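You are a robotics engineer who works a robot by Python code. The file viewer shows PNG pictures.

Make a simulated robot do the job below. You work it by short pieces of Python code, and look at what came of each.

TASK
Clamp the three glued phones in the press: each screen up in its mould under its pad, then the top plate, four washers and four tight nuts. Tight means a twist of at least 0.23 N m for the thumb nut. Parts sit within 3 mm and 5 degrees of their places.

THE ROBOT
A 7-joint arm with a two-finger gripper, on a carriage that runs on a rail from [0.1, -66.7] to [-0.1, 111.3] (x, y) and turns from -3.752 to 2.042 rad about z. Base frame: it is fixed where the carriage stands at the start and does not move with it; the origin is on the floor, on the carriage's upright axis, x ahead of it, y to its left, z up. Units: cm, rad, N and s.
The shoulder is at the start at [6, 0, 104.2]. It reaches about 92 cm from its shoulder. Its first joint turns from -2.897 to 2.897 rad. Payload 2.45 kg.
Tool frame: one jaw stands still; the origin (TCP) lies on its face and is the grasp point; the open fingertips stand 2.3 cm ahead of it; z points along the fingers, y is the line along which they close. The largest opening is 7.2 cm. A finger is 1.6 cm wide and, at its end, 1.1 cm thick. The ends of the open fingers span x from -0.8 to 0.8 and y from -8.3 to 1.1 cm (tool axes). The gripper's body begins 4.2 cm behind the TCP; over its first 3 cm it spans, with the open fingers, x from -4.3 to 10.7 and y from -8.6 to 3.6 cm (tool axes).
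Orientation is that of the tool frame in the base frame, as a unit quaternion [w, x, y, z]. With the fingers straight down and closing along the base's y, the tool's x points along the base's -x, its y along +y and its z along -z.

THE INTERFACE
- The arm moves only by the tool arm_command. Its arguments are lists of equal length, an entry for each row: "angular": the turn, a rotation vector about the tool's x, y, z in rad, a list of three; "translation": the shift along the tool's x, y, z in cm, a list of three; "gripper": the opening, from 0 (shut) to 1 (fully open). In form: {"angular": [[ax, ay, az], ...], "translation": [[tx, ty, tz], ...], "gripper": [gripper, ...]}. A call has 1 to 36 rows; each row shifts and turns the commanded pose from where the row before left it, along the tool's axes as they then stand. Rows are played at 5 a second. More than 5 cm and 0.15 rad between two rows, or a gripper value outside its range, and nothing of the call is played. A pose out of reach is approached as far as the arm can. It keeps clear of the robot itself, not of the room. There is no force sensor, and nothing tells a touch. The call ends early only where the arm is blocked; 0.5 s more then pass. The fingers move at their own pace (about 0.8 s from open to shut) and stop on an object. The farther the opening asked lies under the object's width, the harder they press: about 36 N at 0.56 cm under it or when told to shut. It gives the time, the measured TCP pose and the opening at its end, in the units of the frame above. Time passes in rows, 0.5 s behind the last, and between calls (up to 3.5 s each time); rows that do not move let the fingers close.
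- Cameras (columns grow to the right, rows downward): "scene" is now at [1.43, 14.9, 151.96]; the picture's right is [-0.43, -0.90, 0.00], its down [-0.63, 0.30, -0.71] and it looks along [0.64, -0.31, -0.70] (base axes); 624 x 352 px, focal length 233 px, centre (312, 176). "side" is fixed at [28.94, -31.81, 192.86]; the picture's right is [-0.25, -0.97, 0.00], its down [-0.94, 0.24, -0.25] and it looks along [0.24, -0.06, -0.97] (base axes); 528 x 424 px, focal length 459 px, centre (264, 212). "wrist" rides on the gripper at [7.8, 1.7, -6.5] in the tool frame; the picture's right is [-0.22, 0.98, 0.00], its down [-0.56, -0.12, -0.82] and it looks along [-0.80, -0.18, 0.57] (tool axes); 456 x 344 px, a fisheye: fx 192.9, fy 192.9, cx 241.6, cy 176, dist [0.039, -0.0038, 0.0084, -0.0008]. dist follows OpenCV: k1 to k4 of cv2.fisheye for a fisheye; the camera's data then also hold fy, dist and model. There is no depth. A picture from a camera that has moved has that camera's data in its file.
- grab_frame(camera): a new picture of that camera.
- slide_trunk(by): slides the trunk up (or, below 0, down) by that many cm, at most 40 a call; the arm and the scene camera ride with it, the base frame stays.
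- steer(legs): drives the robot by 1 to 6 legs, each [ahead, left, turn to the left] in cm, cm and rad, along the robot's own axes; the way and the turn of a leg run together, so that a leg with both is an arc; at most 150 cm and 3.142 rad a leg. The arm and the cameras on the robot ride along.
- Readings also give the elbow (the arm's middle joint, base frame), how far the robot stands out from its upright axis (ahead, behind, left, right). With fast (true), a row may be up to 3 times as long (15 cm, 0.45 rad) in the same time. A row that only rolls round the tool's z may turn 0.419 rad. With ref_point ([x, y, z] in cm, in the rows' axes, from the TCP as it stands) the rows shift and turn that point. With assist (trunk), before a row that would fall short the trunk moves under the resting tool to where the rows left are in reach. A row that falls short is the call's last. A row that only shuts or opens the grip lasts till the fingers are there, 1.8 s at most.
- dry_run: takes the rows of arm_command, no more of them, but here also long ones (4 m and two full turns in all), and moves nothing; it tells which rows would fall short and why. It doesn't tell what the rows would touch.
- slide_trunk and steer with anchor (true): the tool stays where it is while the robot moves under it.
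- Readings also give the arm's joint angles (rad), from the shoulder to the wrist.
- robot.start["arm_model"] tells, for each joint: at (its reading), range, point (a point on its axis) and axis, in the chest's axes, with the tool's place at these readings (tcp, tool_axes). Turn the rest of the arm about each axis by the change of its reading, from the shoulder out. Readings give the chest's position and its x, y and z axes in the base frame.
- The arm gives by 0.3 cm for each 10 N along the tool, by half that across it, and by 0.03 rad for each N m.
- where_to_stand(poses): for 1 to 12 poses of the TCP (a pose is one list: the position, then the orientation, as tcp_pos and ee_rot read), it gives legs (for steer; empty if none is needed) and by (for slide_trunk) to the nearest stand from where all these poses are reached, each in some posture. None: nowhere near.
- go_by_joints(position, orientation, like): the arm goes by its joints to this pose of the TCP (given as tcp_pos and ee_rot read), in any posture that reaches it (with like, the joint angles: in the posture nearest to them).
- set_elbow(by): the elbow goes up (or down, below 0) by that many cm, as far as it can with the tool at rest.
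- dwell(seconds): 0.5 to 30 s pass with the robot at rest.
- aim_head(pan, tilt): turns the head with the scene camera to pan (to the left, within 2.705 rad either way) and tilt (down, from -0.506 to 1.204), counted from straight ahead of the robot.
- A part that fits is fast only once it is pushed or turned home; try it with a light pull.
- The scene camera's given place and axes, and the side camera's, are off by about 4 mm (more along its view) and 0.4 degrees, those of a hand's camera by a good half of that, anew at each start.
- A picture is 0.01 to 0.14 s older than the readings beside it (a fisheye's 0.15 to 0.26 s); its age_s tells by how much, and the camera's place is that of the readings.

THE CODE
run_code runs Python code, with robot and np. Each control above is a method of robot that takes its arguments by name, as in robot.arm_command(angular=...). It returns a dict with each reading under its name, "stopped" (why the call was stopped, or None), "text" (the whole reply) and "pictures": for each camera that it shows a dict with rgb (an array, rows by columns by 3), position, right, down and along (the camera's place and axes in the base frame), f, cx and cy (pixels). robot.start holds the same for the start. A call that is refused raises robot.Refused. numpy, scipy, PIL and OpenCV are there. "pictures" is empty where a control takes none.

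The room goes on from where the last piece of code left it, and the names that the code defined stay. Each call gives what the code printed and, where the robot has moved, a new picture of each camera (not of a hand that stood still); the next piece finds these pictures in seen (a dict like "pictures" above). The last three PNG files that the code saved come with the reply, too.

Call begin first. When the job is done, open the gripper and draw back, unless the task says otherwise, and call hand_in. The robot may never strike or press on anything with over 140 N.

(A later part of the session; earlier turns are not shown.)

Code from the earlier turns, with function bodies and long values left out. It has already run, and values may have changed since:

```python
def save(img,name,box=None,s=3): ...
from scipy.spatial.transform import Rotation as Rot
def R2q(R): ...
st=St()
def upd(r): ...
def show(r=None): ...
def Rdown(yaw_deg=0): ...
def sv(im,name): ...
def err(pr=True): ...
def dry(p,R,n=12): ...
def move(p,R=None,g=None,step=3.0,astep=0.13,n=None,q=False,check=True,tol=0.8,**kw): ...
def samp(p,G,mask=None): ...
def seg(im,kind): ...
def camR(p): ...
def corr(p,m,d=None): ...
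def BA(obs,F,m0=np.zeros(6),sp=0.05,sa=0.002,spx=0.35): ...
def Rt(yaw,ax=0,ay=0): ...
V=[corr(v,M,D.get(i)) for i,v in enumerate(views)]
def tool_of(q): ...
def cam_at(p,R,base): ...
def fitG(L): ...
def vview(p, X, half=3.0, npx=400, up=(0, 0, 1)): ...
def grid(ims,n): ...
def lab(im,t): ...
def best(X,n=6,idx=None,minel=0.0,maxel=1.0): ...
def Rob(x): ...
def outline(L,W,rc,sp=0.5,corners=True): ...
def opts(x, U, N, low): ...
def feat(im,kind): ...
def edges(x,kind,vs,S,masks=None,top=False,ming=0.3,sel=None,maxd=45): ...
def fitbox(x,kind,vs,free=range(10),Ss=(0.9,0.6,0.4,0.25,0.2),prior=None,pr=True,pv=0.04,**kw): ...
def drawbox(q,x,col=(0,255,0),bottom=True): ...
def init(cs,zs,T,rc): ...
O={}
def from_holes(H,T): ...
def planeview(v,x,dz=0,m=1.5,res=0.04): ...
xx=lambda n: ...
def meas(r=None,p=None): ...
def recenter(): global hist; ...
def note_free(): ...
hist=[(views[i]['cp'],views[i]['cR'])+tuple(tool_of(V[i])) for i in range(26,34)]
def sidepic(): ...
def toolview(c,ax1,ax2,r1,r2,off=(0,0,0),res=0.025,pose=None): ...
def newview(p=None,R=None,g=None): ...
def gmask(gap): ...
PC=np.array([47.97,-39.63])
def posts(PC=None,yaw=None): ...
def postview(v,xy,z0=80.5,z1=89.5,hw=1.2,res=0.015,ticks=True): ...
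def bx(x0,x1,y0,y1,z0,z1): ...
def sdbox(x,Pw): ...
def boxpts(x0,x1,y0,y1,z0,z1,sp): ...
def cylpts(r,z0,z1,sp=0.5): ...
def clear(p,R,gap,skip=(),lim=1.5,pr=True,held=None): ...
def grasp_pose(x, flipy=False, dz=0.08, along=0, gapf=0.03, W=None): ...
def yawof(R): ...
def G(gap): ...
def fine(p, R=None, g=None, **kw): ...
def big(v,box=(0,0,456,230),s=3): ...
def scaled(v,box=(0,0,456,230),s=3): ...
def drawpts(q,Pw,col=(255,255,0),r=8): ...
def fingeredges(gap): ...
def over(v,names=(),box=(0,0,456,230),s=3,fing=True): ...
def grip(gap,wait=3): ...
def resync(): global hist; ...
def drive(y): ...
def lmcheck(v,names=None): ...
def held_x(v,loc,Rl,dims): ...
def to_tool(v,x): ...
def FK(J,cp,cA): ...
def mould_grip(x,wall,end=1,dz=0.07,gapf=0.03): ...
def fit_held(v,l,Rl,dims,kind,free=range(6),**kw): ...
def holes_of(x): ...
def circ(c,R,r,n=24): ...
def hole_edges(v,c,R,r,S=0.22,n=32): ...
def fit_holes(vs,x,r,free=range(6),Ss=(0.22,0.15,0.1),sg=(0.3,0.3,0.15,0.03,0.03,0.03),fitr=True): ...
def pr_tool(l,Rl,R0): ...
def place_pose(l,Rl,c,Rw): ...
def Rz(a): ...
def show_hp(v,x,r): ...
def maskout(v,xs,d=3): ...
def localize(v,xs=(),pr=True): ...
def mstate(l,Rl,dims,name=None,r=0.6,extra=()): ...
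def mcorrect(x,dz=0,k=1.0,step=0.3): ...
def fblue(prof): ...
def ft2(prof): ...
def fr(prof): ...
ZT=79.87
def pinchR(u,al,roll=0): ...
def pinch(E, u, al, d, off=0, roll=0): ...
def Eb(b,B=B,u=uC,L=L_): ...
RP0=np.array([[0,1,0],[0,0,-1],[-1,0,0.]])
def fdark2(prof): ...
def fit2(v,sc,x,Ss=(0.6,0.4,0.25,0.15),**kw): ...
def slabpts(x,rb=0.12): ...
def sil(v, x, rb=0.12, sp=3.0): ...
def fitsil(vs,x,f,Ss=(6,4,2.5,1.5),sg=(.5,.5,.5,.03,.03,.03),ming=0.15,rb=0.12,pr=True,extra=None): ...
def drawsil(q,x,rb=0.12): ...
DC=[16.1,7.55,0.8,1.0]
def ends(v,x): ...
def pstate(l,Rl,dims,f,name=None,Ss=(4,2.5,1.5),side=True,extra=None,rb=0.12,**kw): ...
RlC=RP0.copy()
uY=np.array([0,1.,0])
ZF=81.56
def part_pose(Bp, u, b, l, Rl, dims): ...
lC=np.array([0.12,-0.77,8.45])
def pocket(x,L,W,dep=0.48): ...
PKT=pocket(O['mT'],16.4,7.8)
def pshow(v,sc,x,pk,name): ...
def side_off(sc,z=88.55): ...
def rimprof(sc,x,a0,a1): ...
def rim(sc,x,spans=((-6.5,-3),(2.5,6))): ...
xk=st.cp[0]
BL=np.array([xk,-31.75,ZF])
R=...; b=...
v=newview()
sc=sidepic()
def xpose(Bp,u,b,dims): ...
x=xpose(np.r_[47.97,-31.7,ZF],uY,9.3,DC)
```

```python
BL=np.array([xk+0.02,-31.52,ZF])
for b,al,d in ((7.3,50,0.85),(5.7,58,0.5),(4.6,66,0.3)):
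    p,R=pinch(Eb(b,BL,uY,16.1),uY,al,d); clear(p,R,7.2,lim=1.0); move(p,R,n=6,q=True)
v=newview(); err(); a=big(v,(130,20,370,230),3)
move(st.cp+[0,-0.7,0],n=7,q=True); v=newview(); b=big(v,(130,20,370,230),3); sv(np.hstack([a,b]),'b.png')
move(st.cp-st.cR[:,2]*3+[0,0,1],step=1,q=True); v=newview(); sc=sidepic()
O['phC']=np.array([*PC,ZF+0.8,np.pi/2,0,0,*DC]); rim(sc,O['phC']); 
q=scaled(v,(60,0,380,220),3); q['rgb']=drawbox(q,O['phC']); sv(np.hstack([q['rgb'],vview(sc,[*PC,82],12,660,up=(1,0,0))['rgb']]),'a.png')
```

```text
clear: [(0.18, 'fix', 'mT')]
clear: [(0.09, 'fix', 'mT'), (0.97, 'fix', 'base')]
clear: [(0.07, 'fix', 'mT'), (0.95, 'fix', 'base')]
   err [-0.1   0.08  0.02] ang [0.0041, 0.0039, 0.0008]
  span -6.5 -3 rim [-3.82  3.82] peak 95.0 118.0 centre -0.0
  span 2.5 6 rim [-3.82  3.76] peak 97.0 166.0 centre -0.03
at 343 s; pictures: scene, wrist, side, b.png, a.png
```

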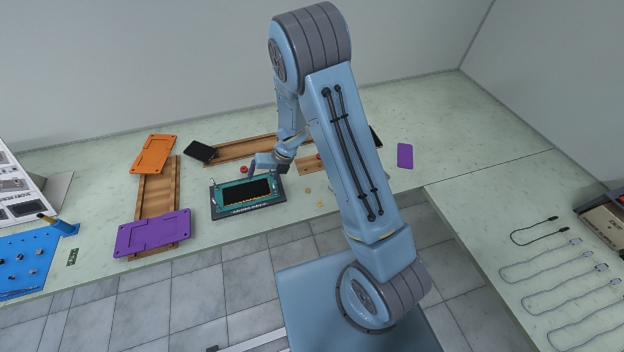

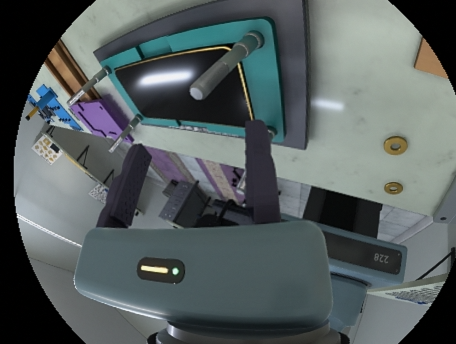

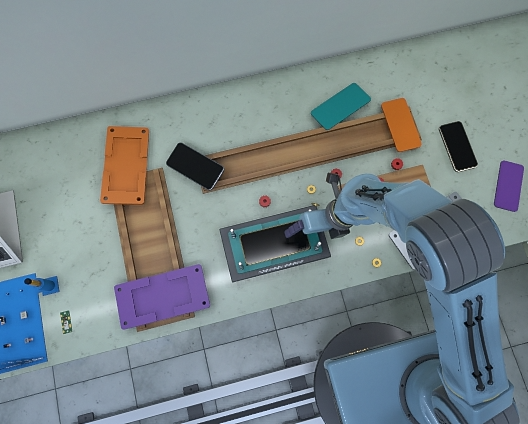

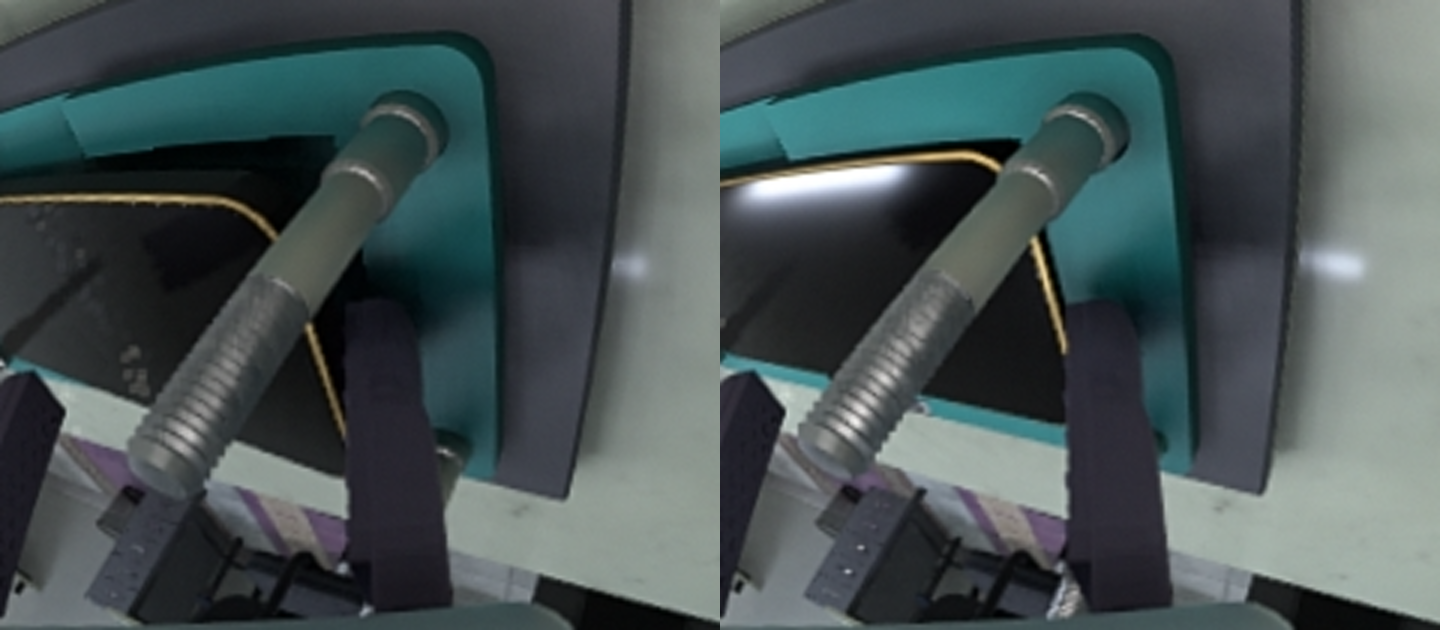

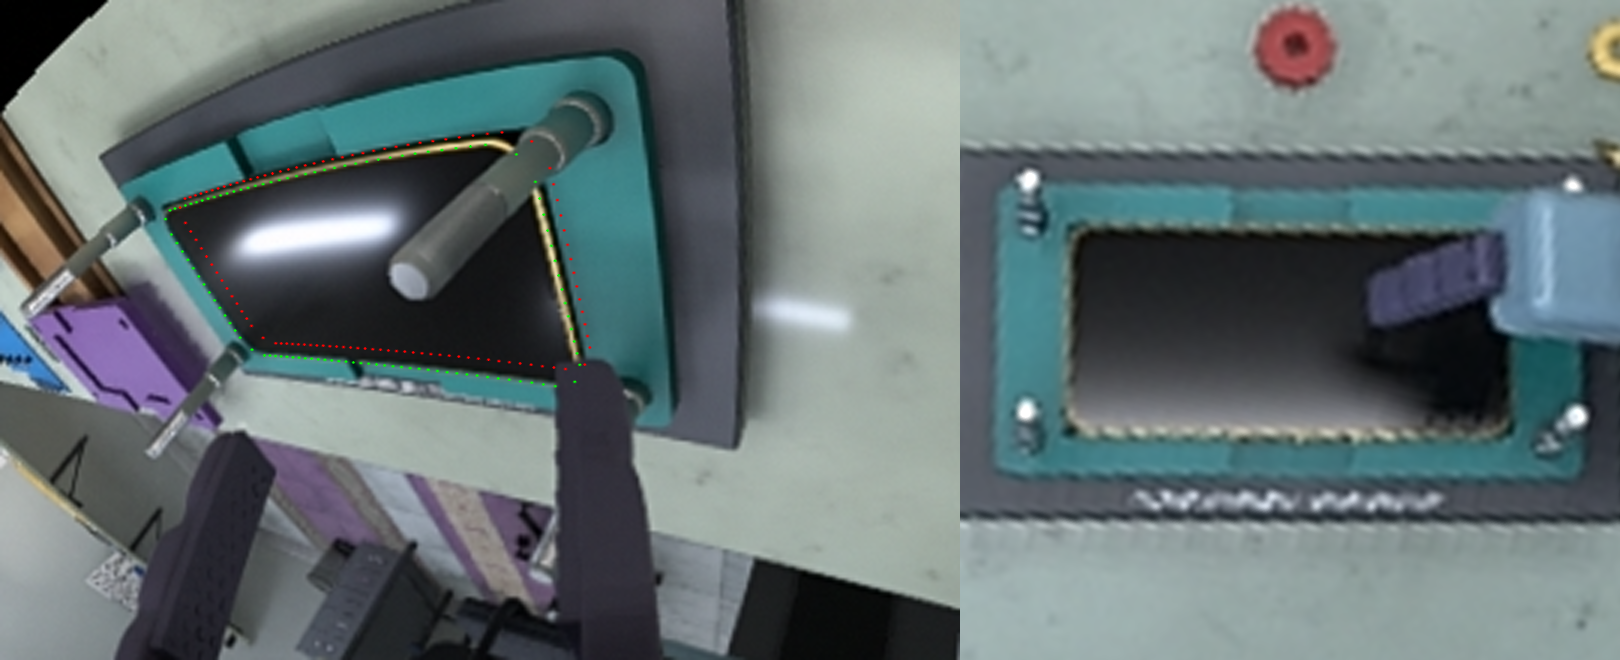

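```python
move(st.cp+[0,0,8],q=True)
vs=[localize(newview(p,R,g=1.0),[O['mT']]) for p,R in (([47,-40,95],Rdown(90)),([50,-38,95],Rdown(0)))]; note_free()
x=fitbox(np.r_[O['phC'][:6],15.89,7.38,0.8,0.95],'dark',vs,free=range(6),top=True,Ss=(0.25,0.15),ming=0.15,pv=0.02); O['phC'][:6]=x[:6]
sv(over(vs[1],[x],fing=False),'b.png')
def pushpose(c,yaw,tilt,gap=7.2,ztip=ZT+0.12):
    # c: xy of the middle of the line along which the fingers' near faces touch
    R=Rdown(yaw)@Rot.from_euler('y',-tilt,degrees=True).as_matrix()
    return np.r_[c,ztip]-R@[0.8,-gap/2,2.3],R
x=O['padT']; Rp_=Rob(x); far=x[:3]-Rp_[:,1]*x[7]/2; un=-Rp_[:2,1]/np.linalg.norm(Rp_[:2,1]); print(far,un)
p,R=pushpose(far[:2]+un*0.8,22.4,15); print(p,R[:,2]); clear(p,R,7.2)
move(p+[-4,0,10],R); note_free(); v=newview(p+[0,0,2.5],R); note_free(); show(); sv(over(v,['padT']),'a.png')
```

```text
loc shift [-0.01  0.01  0.06] [ 0.12 -0.01  0.07]
Traceback (most recent call last):
  File "code61", line 3, in <module>
    vs=[localize(newview(p,R,g=1.0),[O['mT']]) for p,R in (([47,-40,95],Rdown(90)),([50,-38,95],Rdown(0)))]; note_free()
                 ~~~~~~~^^^^^^^^^^^
  File "code22", line 4, in newview
    if p is not None: move(p,R,g,q=True)
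                      ~~~~^^^^^^^^^^^^^^
  File "code9", line 14, in move
    if not t.startswith('every row is in reach'): raise RuntimeError('dry: '+t)
                                                  ^^^^^^^^^^^^^^^^^^^^^^^^^^^^^
RuntimeError: dry: would fall short: row 12, 13 (row 12: joint 7 at its end (1 is at the shoulder); short by 0.2 cm and 0.087 rad; another posture of the arm reaches the last pose; with assist the robot looks for a place from which the rows are in reach)
at 348 s; pictures: scene, wrist, side
```

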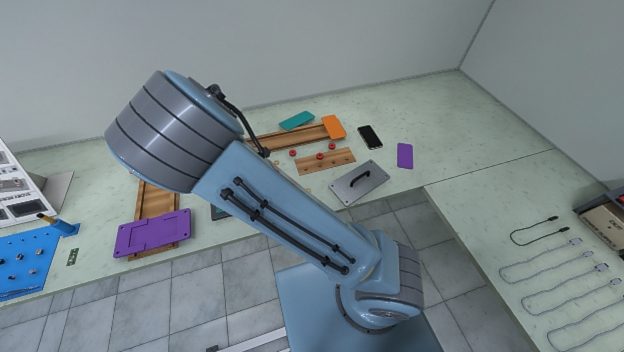

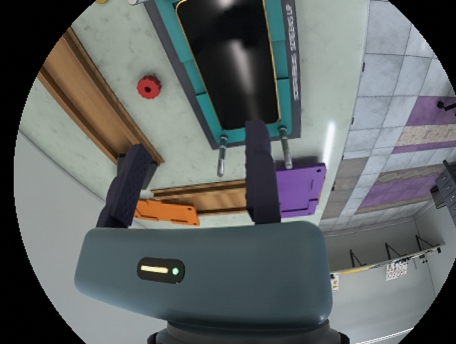

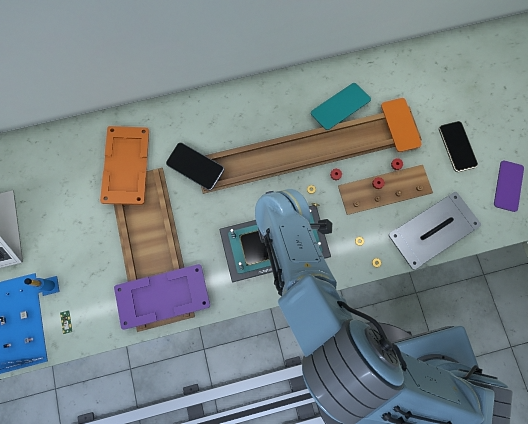

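```python
show(); v1=localize(V[-1],[O['mT']])
move([48,-52,112],st.cR,q=True)
def byjoints(p,R,like):
    global hist
    r=upd(robot.go_by_joints(position=list(map(float,p)),orientation=list(map(float,R2q(R))),like=like)); show()
    if r['stopped']: print(r['text'])
    upd(robot.dwell(seconds=0.5)); print('   vs asked',st.p-p); resync()
byjoints([50,-55,112],Rdown(0),[-0.2,0.3,0,1.8,0,1.1,0.2])
vs=[v1,localize(newview([50,-38,95],Rdown(0),g=1.0),[O['mT']])]; note_free()
x=fitbox(np.r_[O['phC'][:6],15.89,7.38,0.8,0.95],'dark',vs,free=range(6),top=True,Ss=(0.25,0.15),ming=0.15,pv=0.02); O['phC'][:6]=x[:6]
sv(over(vs[1],[x],fing=False),'b.png')
def pushpose(c,yaw,tilt,gap=7.2,ztip=ZT+0.12):
    R=Rdown(yaw)@Rot.from_euler('y',-tilt,degrees=True).as_matrix()
    return np.r_[c,ztip]-R@[0.8,-gap/2,2.3],R
x=O['padT']; Rp_=Rob(x); far=x[:3]-Rp_[:,1]*x[7]/2; un=-Rp_[:2,1]/np.linalg.norm(Rp_[:2,1]); print(far,un)
p,R=pushpose(far[:2]+un*0.8,22.4,15); print(p,R[:,2]); clear(p,R,7.2)
move(p+[-4,0,10],R); note_free(); v=newview(p+[0,0,2.5],R); note_free(); show(); sv(over(v,['padT']),'a.png')
```

```text
t 347.9 tcp [46.94, -40.0, 94.98] z [0.0, 0.0, -1.0] y [-1.0, 0.0, 0.0] gap 7.18 J [-1.091, 0.7, -0.773, 1.911, -2.22, -0.948, 1.775] stop None
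   loc shift [-0.01  0.01  0.06] [ 0.12 -0.01  0.07]
t 354.9 tcp [50.03, -55.06, 112.0] z [0.002, 0.002, -1.0] y [-0.0, 1.0, 0.002] gap 7.18 J [-0.271, 0.272, -0.063, 1.791, -0.33, 1.265, -0.147] stop None
   vs asked [ 0.04 -0.07 -0.01]
   loc shift [-0.06  0.04 -0.01] [ 0.04 -0.05 -0.05]
c [ 47.9  -39.58  82.49] ypr [89.86  0.33  0.12] LWT rc [15.89  7.38  0.8   0.95] n 114 views 2 med 0.07 inl 1.0
[ 82.75 -64.71  80.58] [0.92 0.39]
[ 82.28 -61.01  82.42] [ 0.24  0.1  -0.97]
clear: [(-0.02, 'fix', 'table'), (-0.02, 'mov', 'table'), (0.53, 'fix', 'padT'), (0.65, 'mov', 'padT')]
t 362.0 tcp [78.15, -60.79, 92.37] z [0.238, 0.095, -0.967] y [-0.378, 0.926, -0.002] gap 7.18 J [0.04, 1.056, 0.161, 0.984, -0.335, 1.009, -0.593] stop None
   err [-0.13  0.22 -0.05] ang [-0.0027, 0.0017, -0.0035]
t 363.5 tcp [82.39, -60.91, 84.86] z [0.238, 0.097, -0.966] y [-0.378, 0.926, 0.0] gap 7.18 J [0.012, 1.319, 0.145, 0.627, -0.363, 1.119, -0.651] stop None
at 363 s; pictures: scene, wrist, side, b.png, a.png
```

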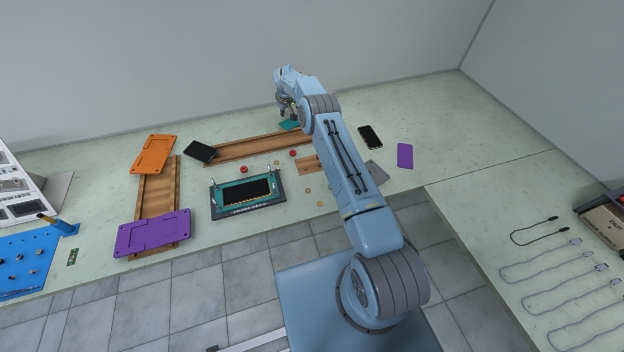

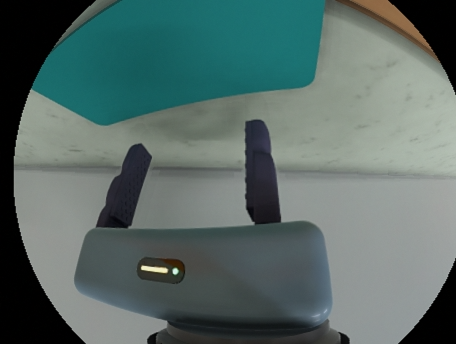

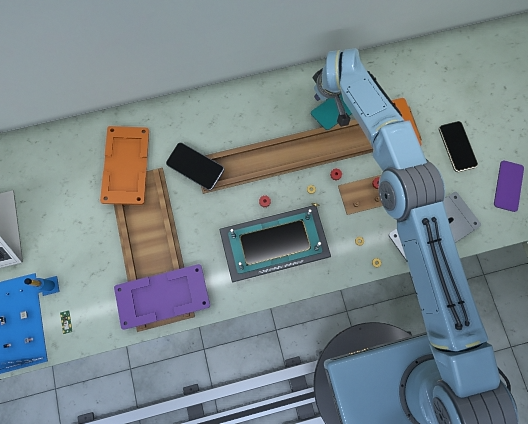

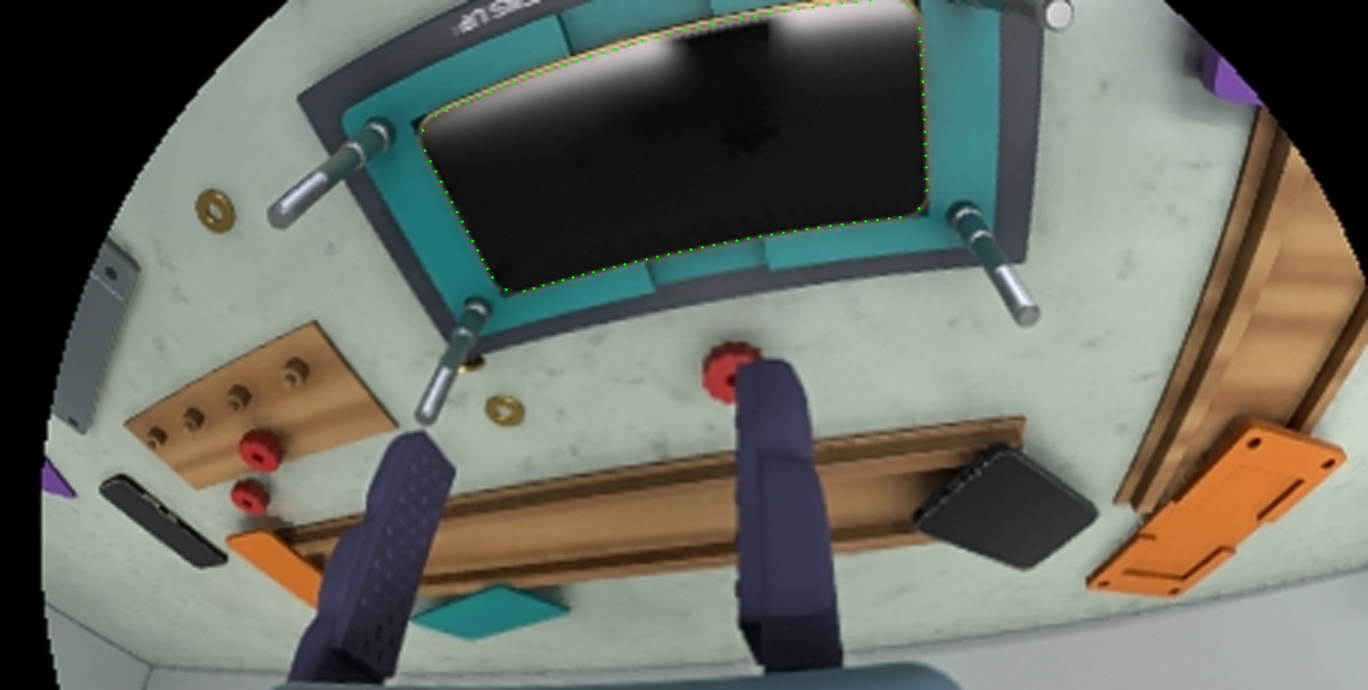

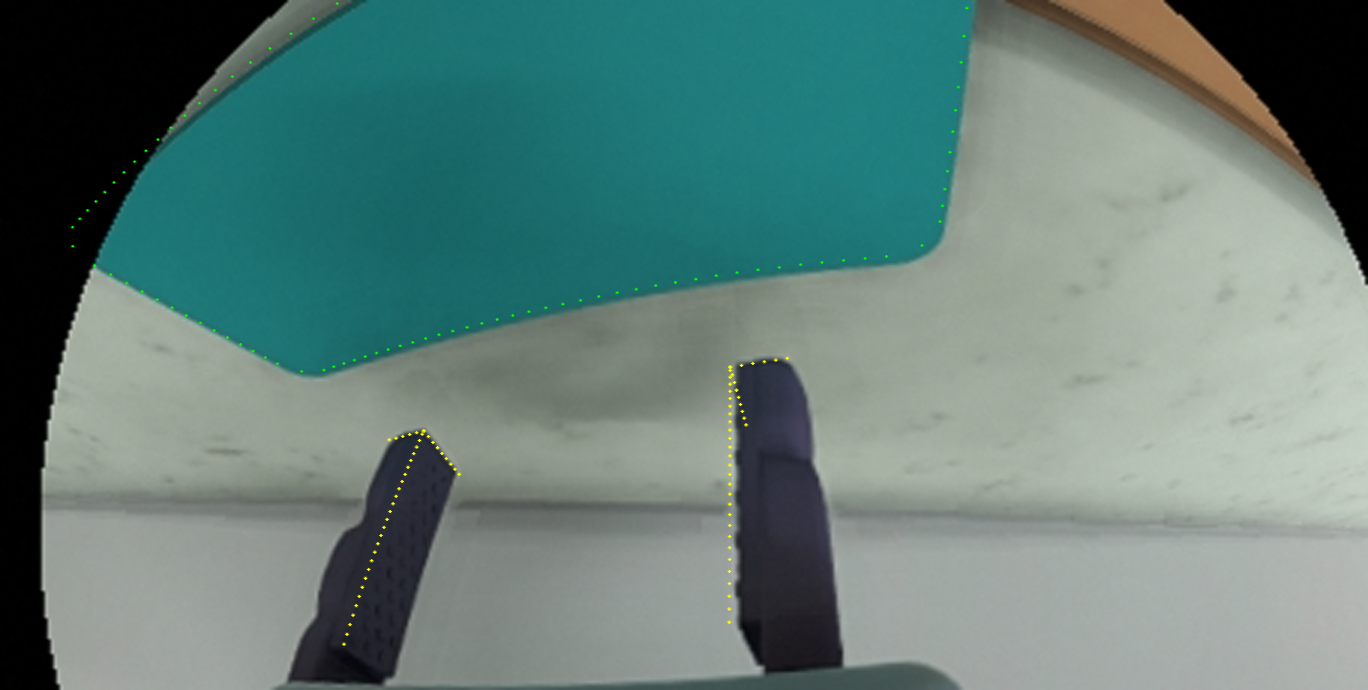

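```python
DP=[15.8,7.3,0.38,0.95]
def fteal(prof): return np.clip(((prof[...,1]+prof[...,2])/2-prof[...,0])/(prof.mean(-1)+25),-0.1,1.0)
move(p,R,step=0.6); 
c0=far[:2]; c1=np.array([78.7,-64.7])
def push_to(t,n):
    p,R=pushpose(c0+(c1-c0)*t,22.4*(1-t),15); move(p,R,n=n,q=True)
push_to(0,3); push_to(0.25,5); push_to(0.5,5)
v=newview(); sc=sidepic(); err()
x=O['padT'].copy(); x[:2]+=[-1.95,0.6]; x[3]-=np.radians(11.2); x[2]+=0.15; x[5]+=0.06; x[6:]=DP
x=fitsil([v,sc],x,fteal,Ss=(8,6,4,2.5,1.5),sg=(1,1,.5,.1,.1,.1),rb=0.03)
sv(np.hstack([drawsil(scaled(v,s=2),x,0.03),drawsil(vview(sc,x[:3],12,460,up=(1,0,0)),x,0.03)]),'a.png')
```

```text
t 364.7 tcp [82.26, -60.93, 82.42] z [0.238, 0.097, -0.966] y [-0.378, 0.926, 0.0] gap 7.18 J [0.012, 1.361, 0.147, 0.604, -0.358, 1.094, -0.648] stop None
   err [-0.02  0.08  0.  ] ang [-0.0007, 0.0021, -0.0033]
   err [-0.06 -0.08  0.15] ang [-0.0019, 0.0037, 0.0003]
sil c [ 77.2  -66.01  81.59] ypr [103.39  -0.23  20.92] n [195, 37] med 0.18
at 369 s; pictures: scene, wrist, side, a.png
```

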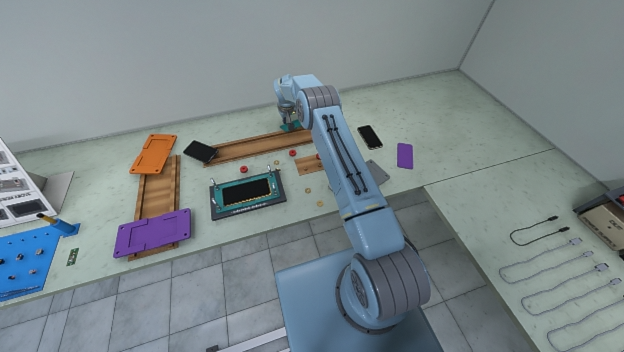

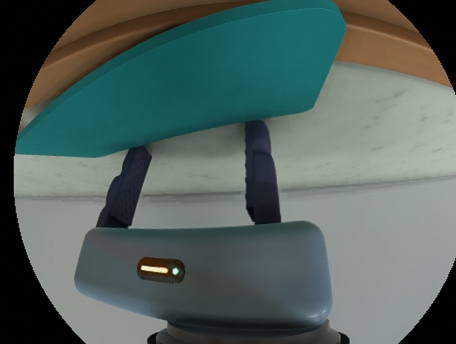

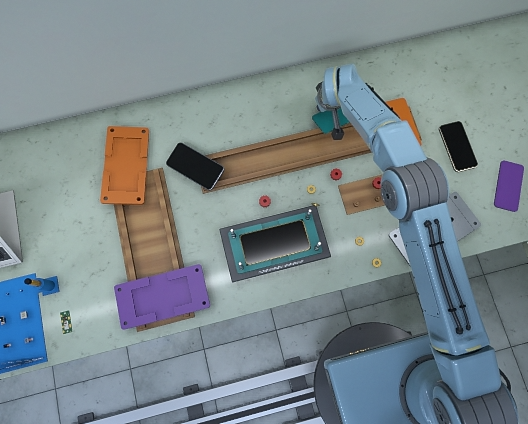

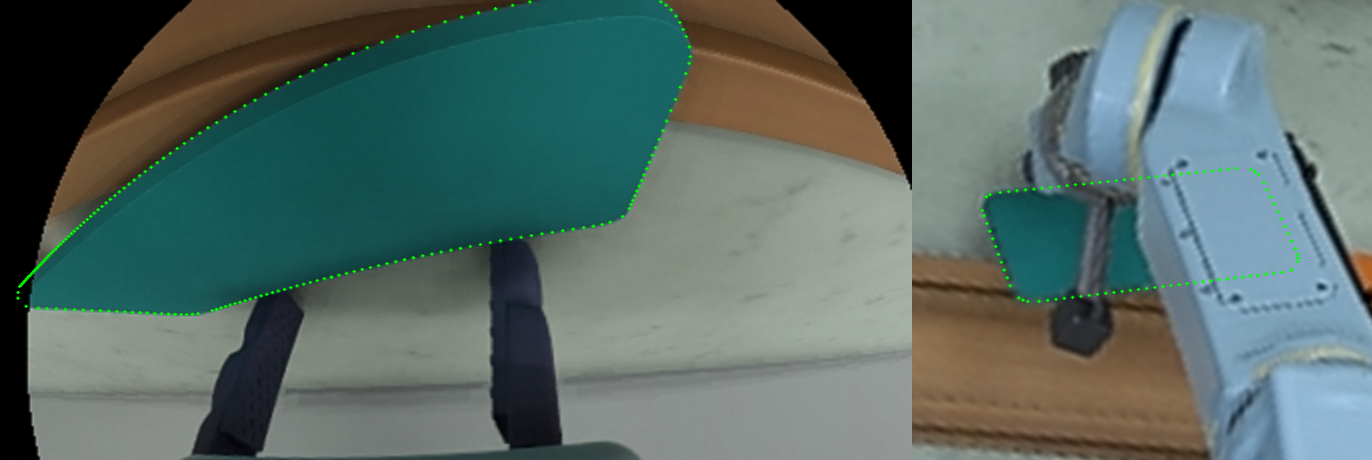

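```python
c1=np.array([78.75,-64.7]); push_to(0.75,5); push_to(1.0,5); err()
move(st.cp+[0.6,0,0.1],n=2,q=True); move(st.cp+[0,0,6],q=True)
va=newview([76,-60,90],Rdown(0)); note_free(); vb=newview([70,-58,89],Rdown(-70)); note_free(); 
move([62,-50,97],Rdown(0),q=True); sc=sidepic()
x[:2]=[75.4,-66]; x[2]=81.5; x[3:6]=np.radians([90,0,19])
x=fitsil([va,vb,sc],x,fteal,Ss=(8,6,4,2.5,1.5),sg=(1,1,.5,.1,.1,.1),rb=0.03); O['padT']=x
sv(np.vstack([np.hstack([drawsil(scaled(va,s=1.5),x,0.03),drawsil(scaled(vb,s=1.5),x,0.03)])]),'a.png')
Rp_=Rob(x); E=x[:3]+Rp_@[0,x[7]/2,-x[8]]; B=x[:3]+Rp_@[0,-x[7]/2,-x[8]]; print(E,B)
uP=(B-E)*[1,1,0]; uP/=np.linalg.norm(uP)
for al in (28,32,36):
    for d in (1.0,1.3): p,R=pinch(E,uP,al,d,0.12); print(al,d,end=' '); clear(p,R,2.0,lim=1.0)
```

```text
err [ 0.01 -0.04  0.03] ang [-0.0037, 0.0009, -0.0025]
sil c [ 75.22 -65.68  81.74] ypr [91.42 -0.88 22.2 ] n [144, 60, 48] med 0.26
[ 71.7  -65.78  82.77] [ 78.46 -65.57  80.01]
28 1.0 clear: [(0.11, 'fix', 'padT'), (0.73, 'fix', 'rackbase'), (0.74, 'fix', 'railB'), (0.99, 'cam', 'padO')]
28 1.3 clear: [(0.11, 'fix', 'padT'), (0.44, 'fix', 'railB'), (0.59, 'fix', 'rackbase'), (0.85, 'cam', 'padO')]
32 1.0 clear: [(0.11, 'fix', 'padT'), (0.71, 'fix', 'rackbase'), (0.78, 'fix', 'railB')]
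32 1.3 clear: [(0.11, 'fix', 'padT'), (0.48, 'fix', 'railB'), (0.55, 'fix', 'rackbase')]
36 1.0 clear: [(0.11, 'fix', 'padT'), (0.71, 'fix', 'rackbase'), (0.81, 'fix', 'railB')]
36 1.3 clear: [(0.11, 'fix', 'padT'), (0.51, 'fix', 'railB'), (0.53, 'fix', 'rackbase'), (0.98, 'fix', 'table')]
at 380 s; pictures: scene, wrist, side, a.png
```

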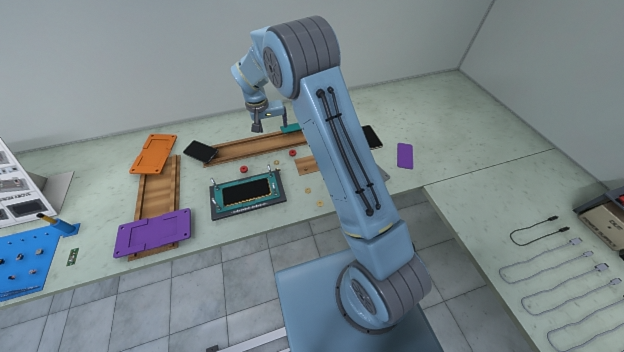

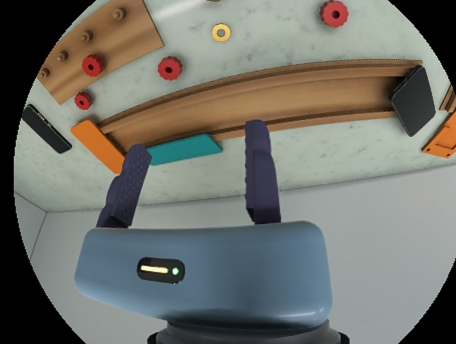

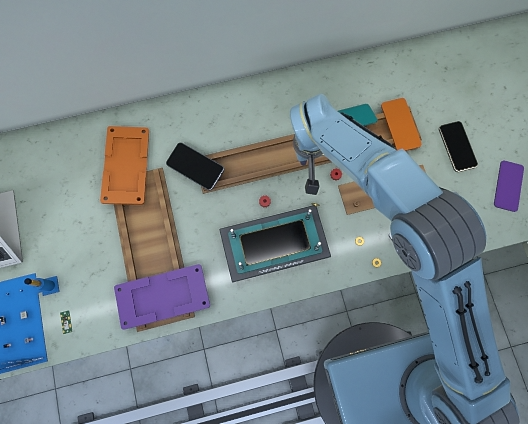

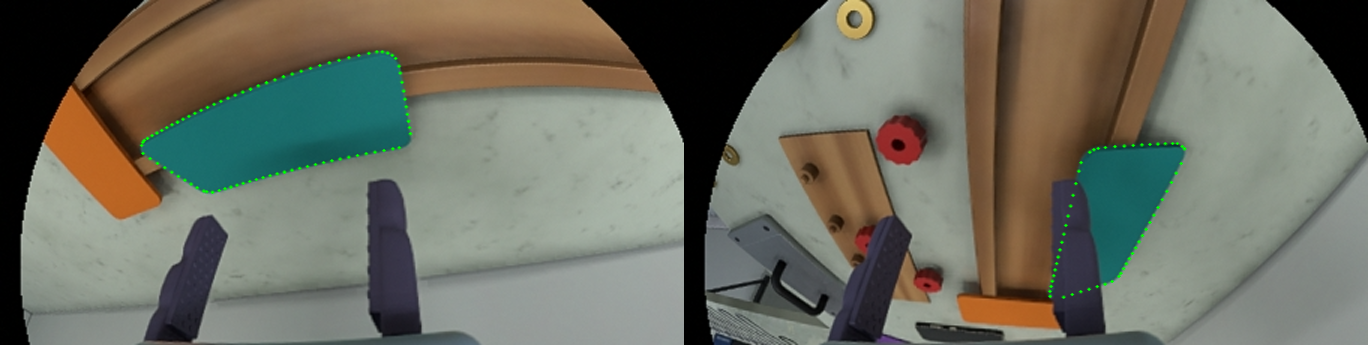

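```python
AL=30
p,Rp=pinch(E,uP,AL,-1.5,0.2); clear(p,Rp,2.0,lim=1.5)
print(dry(p+[0,0,10],Rp))
move(p+[0,0,10],Rp,g=G(2.0)); note_free(); print(st.r['elbow'])
move(p+[0,0,3],Rp,q=True); note_free()
v=newview(p,Rp); note_free(); show(); err()
x2=fitsil([v],O['padT'],fteal,Ss=(5,3,1.5),sg=(.1,.1,.1,.01,.01,.02),rb=0.03)
sv(drawsil(scaled(v),x2,0.03),'a.png')
E2=x2[:3]+Rob(x2)@[0,x[7]/2,-x[8]]; pt,Rt_=tool_of(v); print(E2-E,Rt_.T@(E2-pt))
```

```text
clear: []
every row is in reach
t 383.7 tcp [68.43, -65.93, 94.6] z [0.866, 0.025, -0.499] y [-0.498, -0.015, -0.867] gap 2.0 J [-0.658, 1.045, -1.016, 1.993, -0.25, -1.042, -0.195] stop None
   err [ 0.12 -0.04  0.1 ] ang [-0.0005, -0.0016, -0.002]
[36.7, -45.37, 122.76]
t 386.0 tcp [68.16, -65.86, 84.48] z [0.866, 0.024, -0.499] y [-0.499, -0.014, -0.866] gap 2.0 J [-0.604, 1.248, -0.901, 1.957, 0.007, -1.159, -0.253] stop None
   err [-0.13  0.03 -0.01] ang [0.0002, -0.0009, -0.0028]
sil c [ 75.21 -65.69  81.67] ypr [91.19 -0.57 21.15] n [73] med 0.15
[-0.04  0.02 -0.14] [-0.06 -0.13  3.97]
at 386 s; pictures: scene, wrist, side, a.png
```

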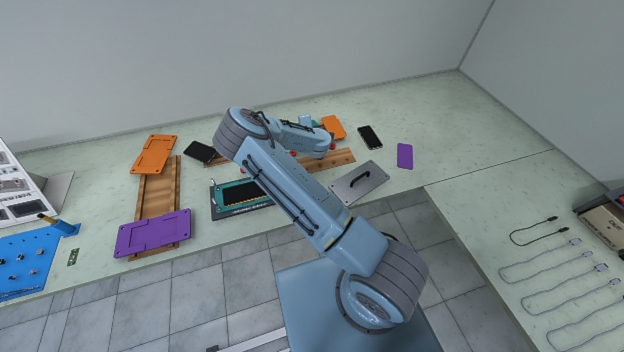

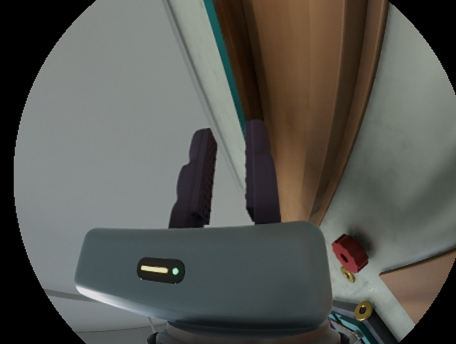

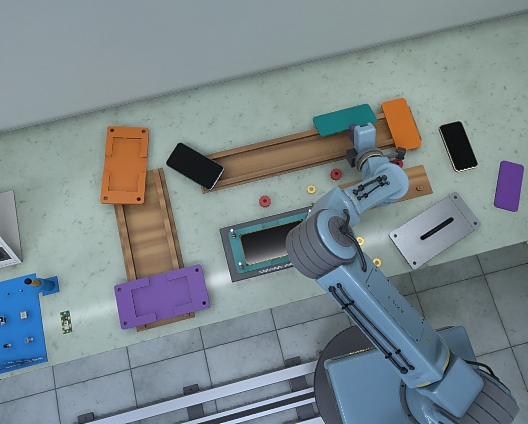

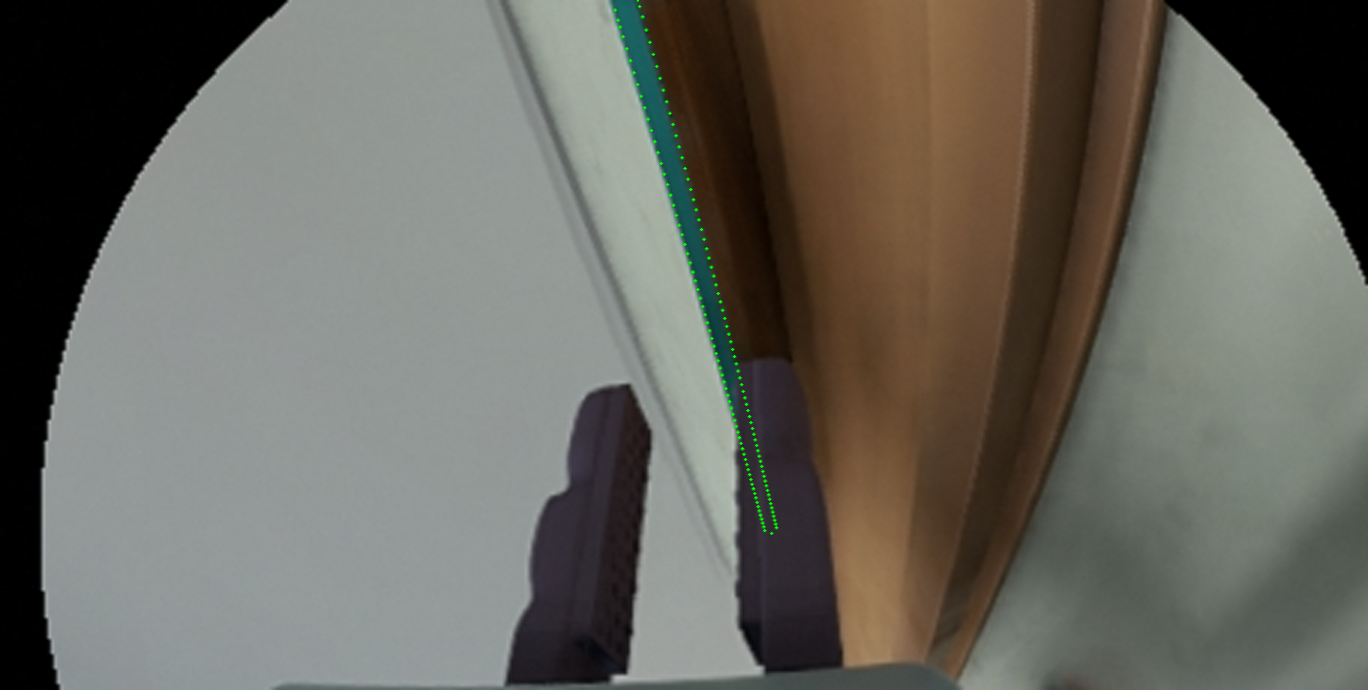

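```python
p,Rp=pinch(E2,uP,AL,1.0,0.22); move(p,Rp,step=0.5,q=True); v=newview(); err(); a=big(v,(170,40,310,190),4)
p,Rp=pinch(E2,uP,26,1.0,-0.03); clear(p,Rp,1.0,skip=('padT',),lim=1.0); move(p,Rp,n=3,g=G(1.0),q=True); print(grip(0.0,4))
v=newview(); b=big(v,(170,40,310,190),4); sv(np.hstack([a,b]),'b.png'); err()
move(st.cp+[0,0,1.5],n=4,q=True); move(st.cp+[-1,0,6],q=True); note_free()
RL0=RP0@Rz(-np.pi/2).T if False else None
v=newview(); sc=sidepic()
DPs=[7.3,15.8,0.38,0.95]   # the pad seen as a part whose 'length' runs along the fingers
x=fitsil([v,sc],held_x(v,[0,-0.38,1.3+3.65],RP0,DPs),fteal,Ss=(5,3,1.5),sg=(.5,.5,.5,.03,.03,.03),rb=0.03); lT,RlT=to_tool(v,x); pr_tool(lT,RlT,RP0); ends(v,x)
sv(np.hstack([drawsil(scaled(v,(100,0,400,220),3),x,0.03),drawsil(vview(sc,x[:3],12,660,up=(1,0,0)),x,0.03)]),'a.png')
```

```text
err [ 0.06  0.14 -0.06] ang [0.0002, -0.0009, -0.0033]
clear: [(0.69, 'cam', 'padO'), (0.7, 'fix', 'railB'), (0.73, 'fix', 'rackbase')]
0.44
   err [0.13 0.16 0.14] ang [0.0022, -0.0138, -0.0049]
sil c [ 73.67 -65.93  88.99] ypr [-179.14  -24.81    0.03] n [65, 88] med 0.16
in tool [ 0.04 -0.25  4.46] [1.14 0.77 0.2 ]
   E tool [-0.01  0.2   0.82] E [ 70.2  -65.98  90.18] B [ 76.82 -65.88  87.12]
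at 394 s; pictures: scene, wrist, side, b.png, a.png
```

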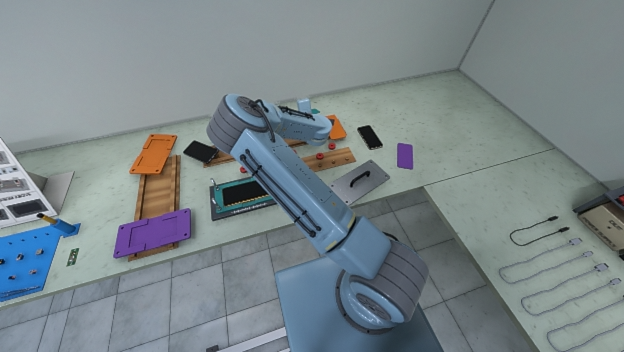

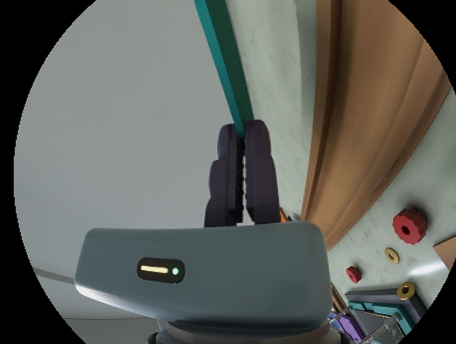

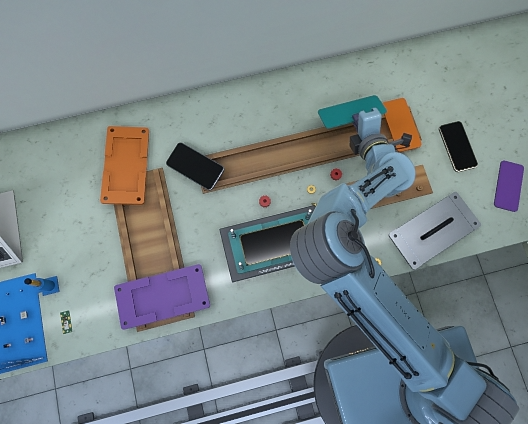

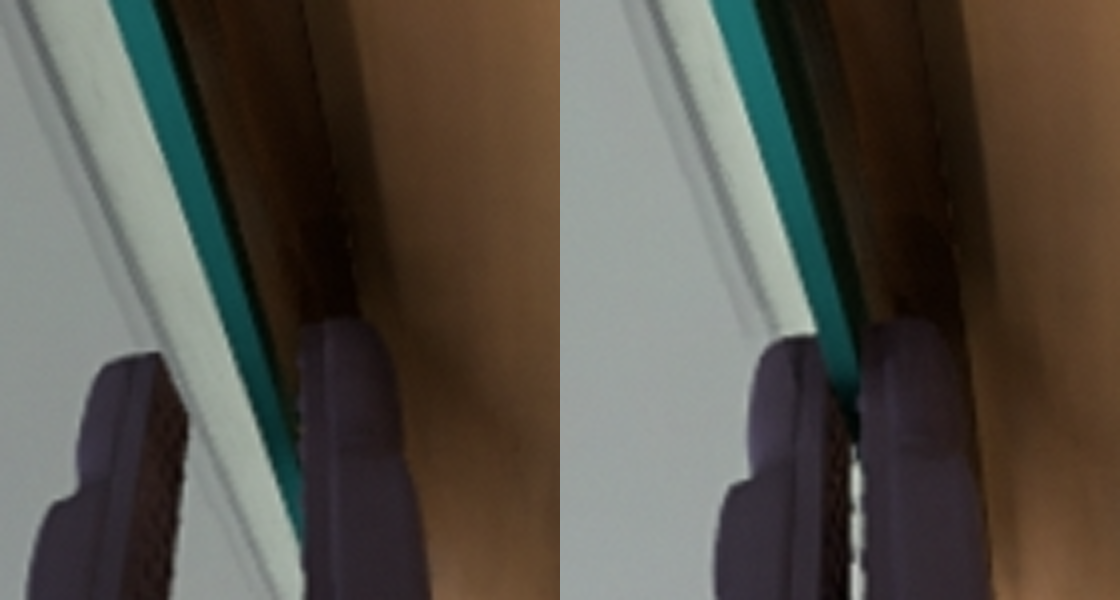

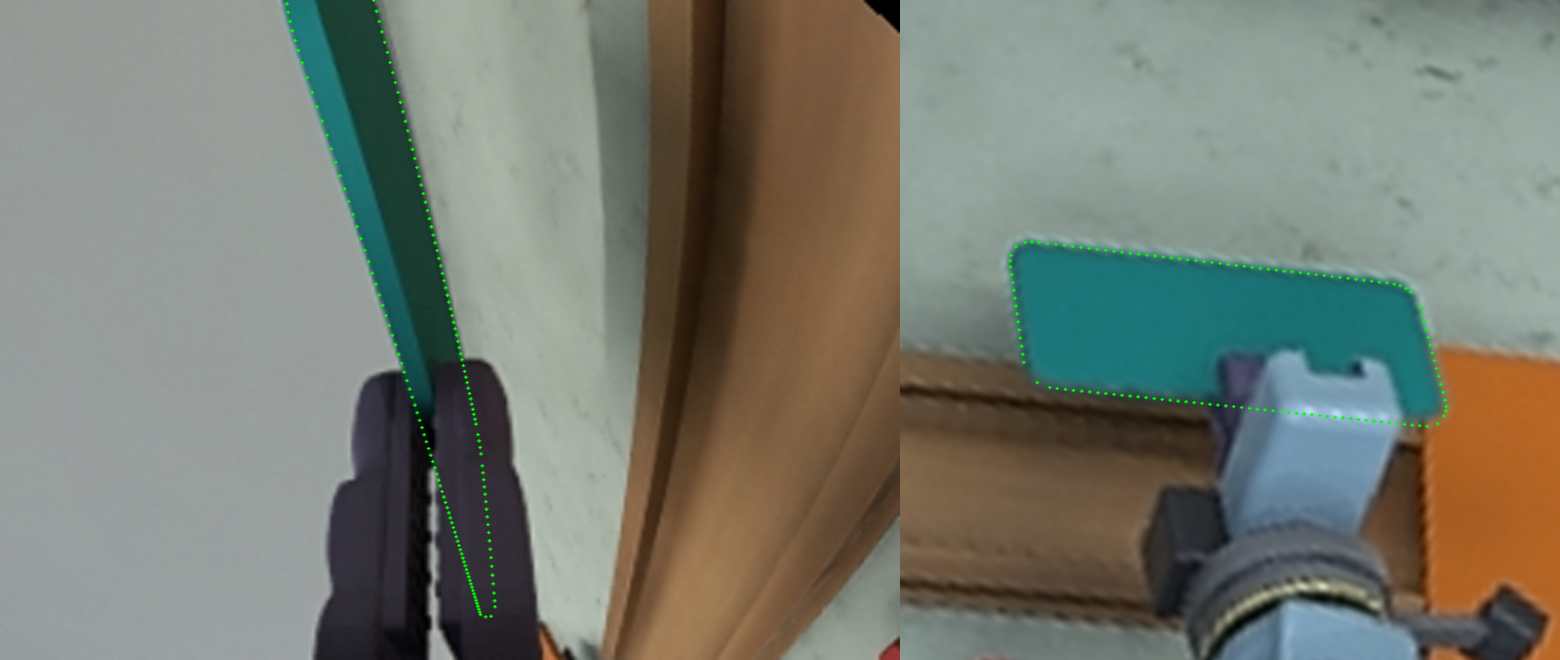

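```python
DPs=[7.3,15.8,0.4,0.95]
def jawcon(v):
    def f(y):
        l,Rl=to_tool(v,y); a=Rot.from_matrix(Rl@RP0.T).as_rotvec()
        return np.array([(l[1]+y[8]-0.02)/0.02,a[0]/0.004,a[2]/0.004])
    return f
x=fitsil([v,sc],held_x(v,[0,-0.38,1.3+3.65],RP0,DPs),fteal,Ss=(5,3,1.5),rb=0.03,extra=jawcon(v)); lT,RlT=to_tool(v,x); pr_tool(lT,RlT,RP0); ends(v,x)
O.pop('padT',None); ZP=82.49; O['phC'][2]=ZP; O['phC'][4:6]=0
uX=np.array([1.,0,0]); BP=np.array([PC[0]+3.65-0.6,PC[1],ZP+0.05])
for b in (15,20,25):
    p,R=part_pose(BP,uX,b,lT,RlT,DPs); print(b,p,end=' '); clear(p,R,0.4,lim=1.5); print('   ',robot.where_to_stand(poses=[list(p)+R2q(R)])['text'][:200])
move(st.cp+[-3,5,10],q=True)
p,R=part_pose(BP+[0,0,10],uX,25,lT,RlT,DPs); print(dry(p,R))
```

```text
sil c [ 73.66 -65.95  89.01] ypr [-179.22  -24.62    0.04] n [63, 86] med 0.16
in tool [ 0.07 -0.26  4.45] [1.32 0.83 0.22]
   E tool [0.01 0.22 0.81] E [ 70.17 -66.    90.16] B [ 76.81 -65.91  87.12]
15 [ 43.26 -39.63  84.87] clear: [(0.63, 'fix', 'phC'), (1.08, 'fix', 'mT')]
    legs: []
by: 0.0
20 [ 43.49 -39.63  85.54] clear: [(1.14, 'fix', 'phC')]
    legs: []
by: 0.0
25 [ 43.78 -39.63  86.18] clear: []
    legs: []
by: 0.0
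every row is in reach
at 395 s; pictures: scene, wrist, side
```

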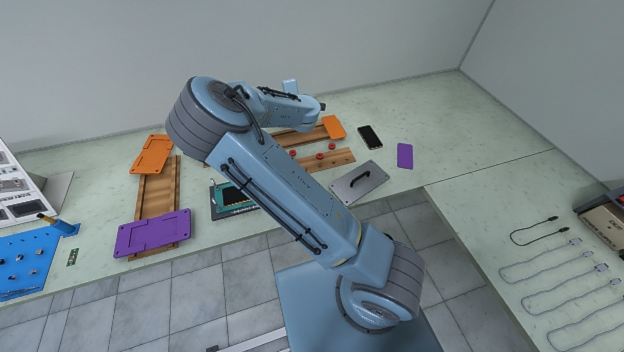

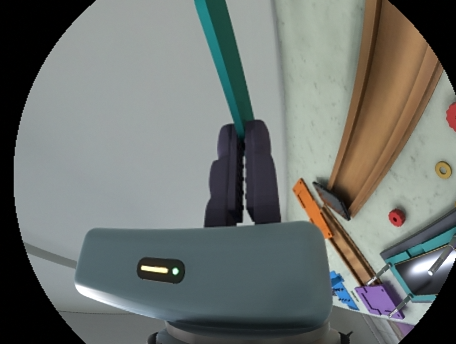

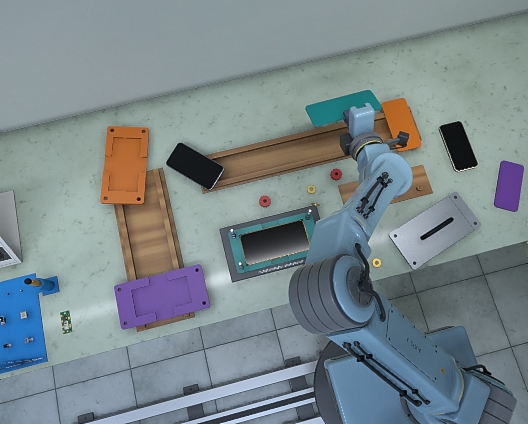

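```python
def jawcon(v):
    def f(y):
        l,Rl=to_tool(v,y); a=Rot.from_matrix(Rl@RP0.T).as_rotvec()
        return np.tile([(l[1]+y[8]-0.02)/0.15,a[0]/0.03,a[2]/0.03],60)
    return f
lT=np.array([0.05,-0.38,4.75]); RlT=RP0.copy()
p,R=part_pose(BP+[0,0,10],uX,25,lT,RlT,DPs); move(p,R,step=2.5); note_free(); print(st.r['elbow'])
v=newview(); sc=sidepic()
x=fitsil([v,sc],held_x(v,lT,RlT,DPs),fteal,Ss=(5,3,1.5),rb=0.03,extra=jawcon(v)); lT,RlT=to_tool(v,x); pr_tool(lT,RlT,RP0); ends(v,x)
sv(np.hstack([drawsil(scaled(v,(100,0,400,220),3),x,0.03),drawsil(vview(sc,x[:3],12,660,up=(1,0,0)),x,0.03)]),'a.png')
p,R=part_pose(BP,uX,20,lT,RlT,DPs); print(dry(p,R))
```

```text
t 397.8 tcp [43.6, -39.62, 96.18] z [0.907, -0.001, -0.421] y [-0.421, -0.001, -0.907] gap 0.39 J [-1.763, 1.068, -1.183, 2.447, 0.302, -0.593, -0.356] stop None
   err [ 0.18 -0.04  0.07] ang [-0.0012, -0.0019, -0.0008]
[2.53, -28.71, 122.18]
sil c [ 47.8  -39.76  94.44] ypr [180.5  -23.95  -0.16] n [64, 120] med 0.19
in tool [ 0.13 -0.3   4.62] [ 0.99 -0.49  0.15]
   E tool [0.16 0.16 0.98] E [ 44.3  -39.79  95.56] B [ 50.98 -39.73  92.59]
every row is in reach
at 398 s; pictures: scene, wrist, side, a.png
```

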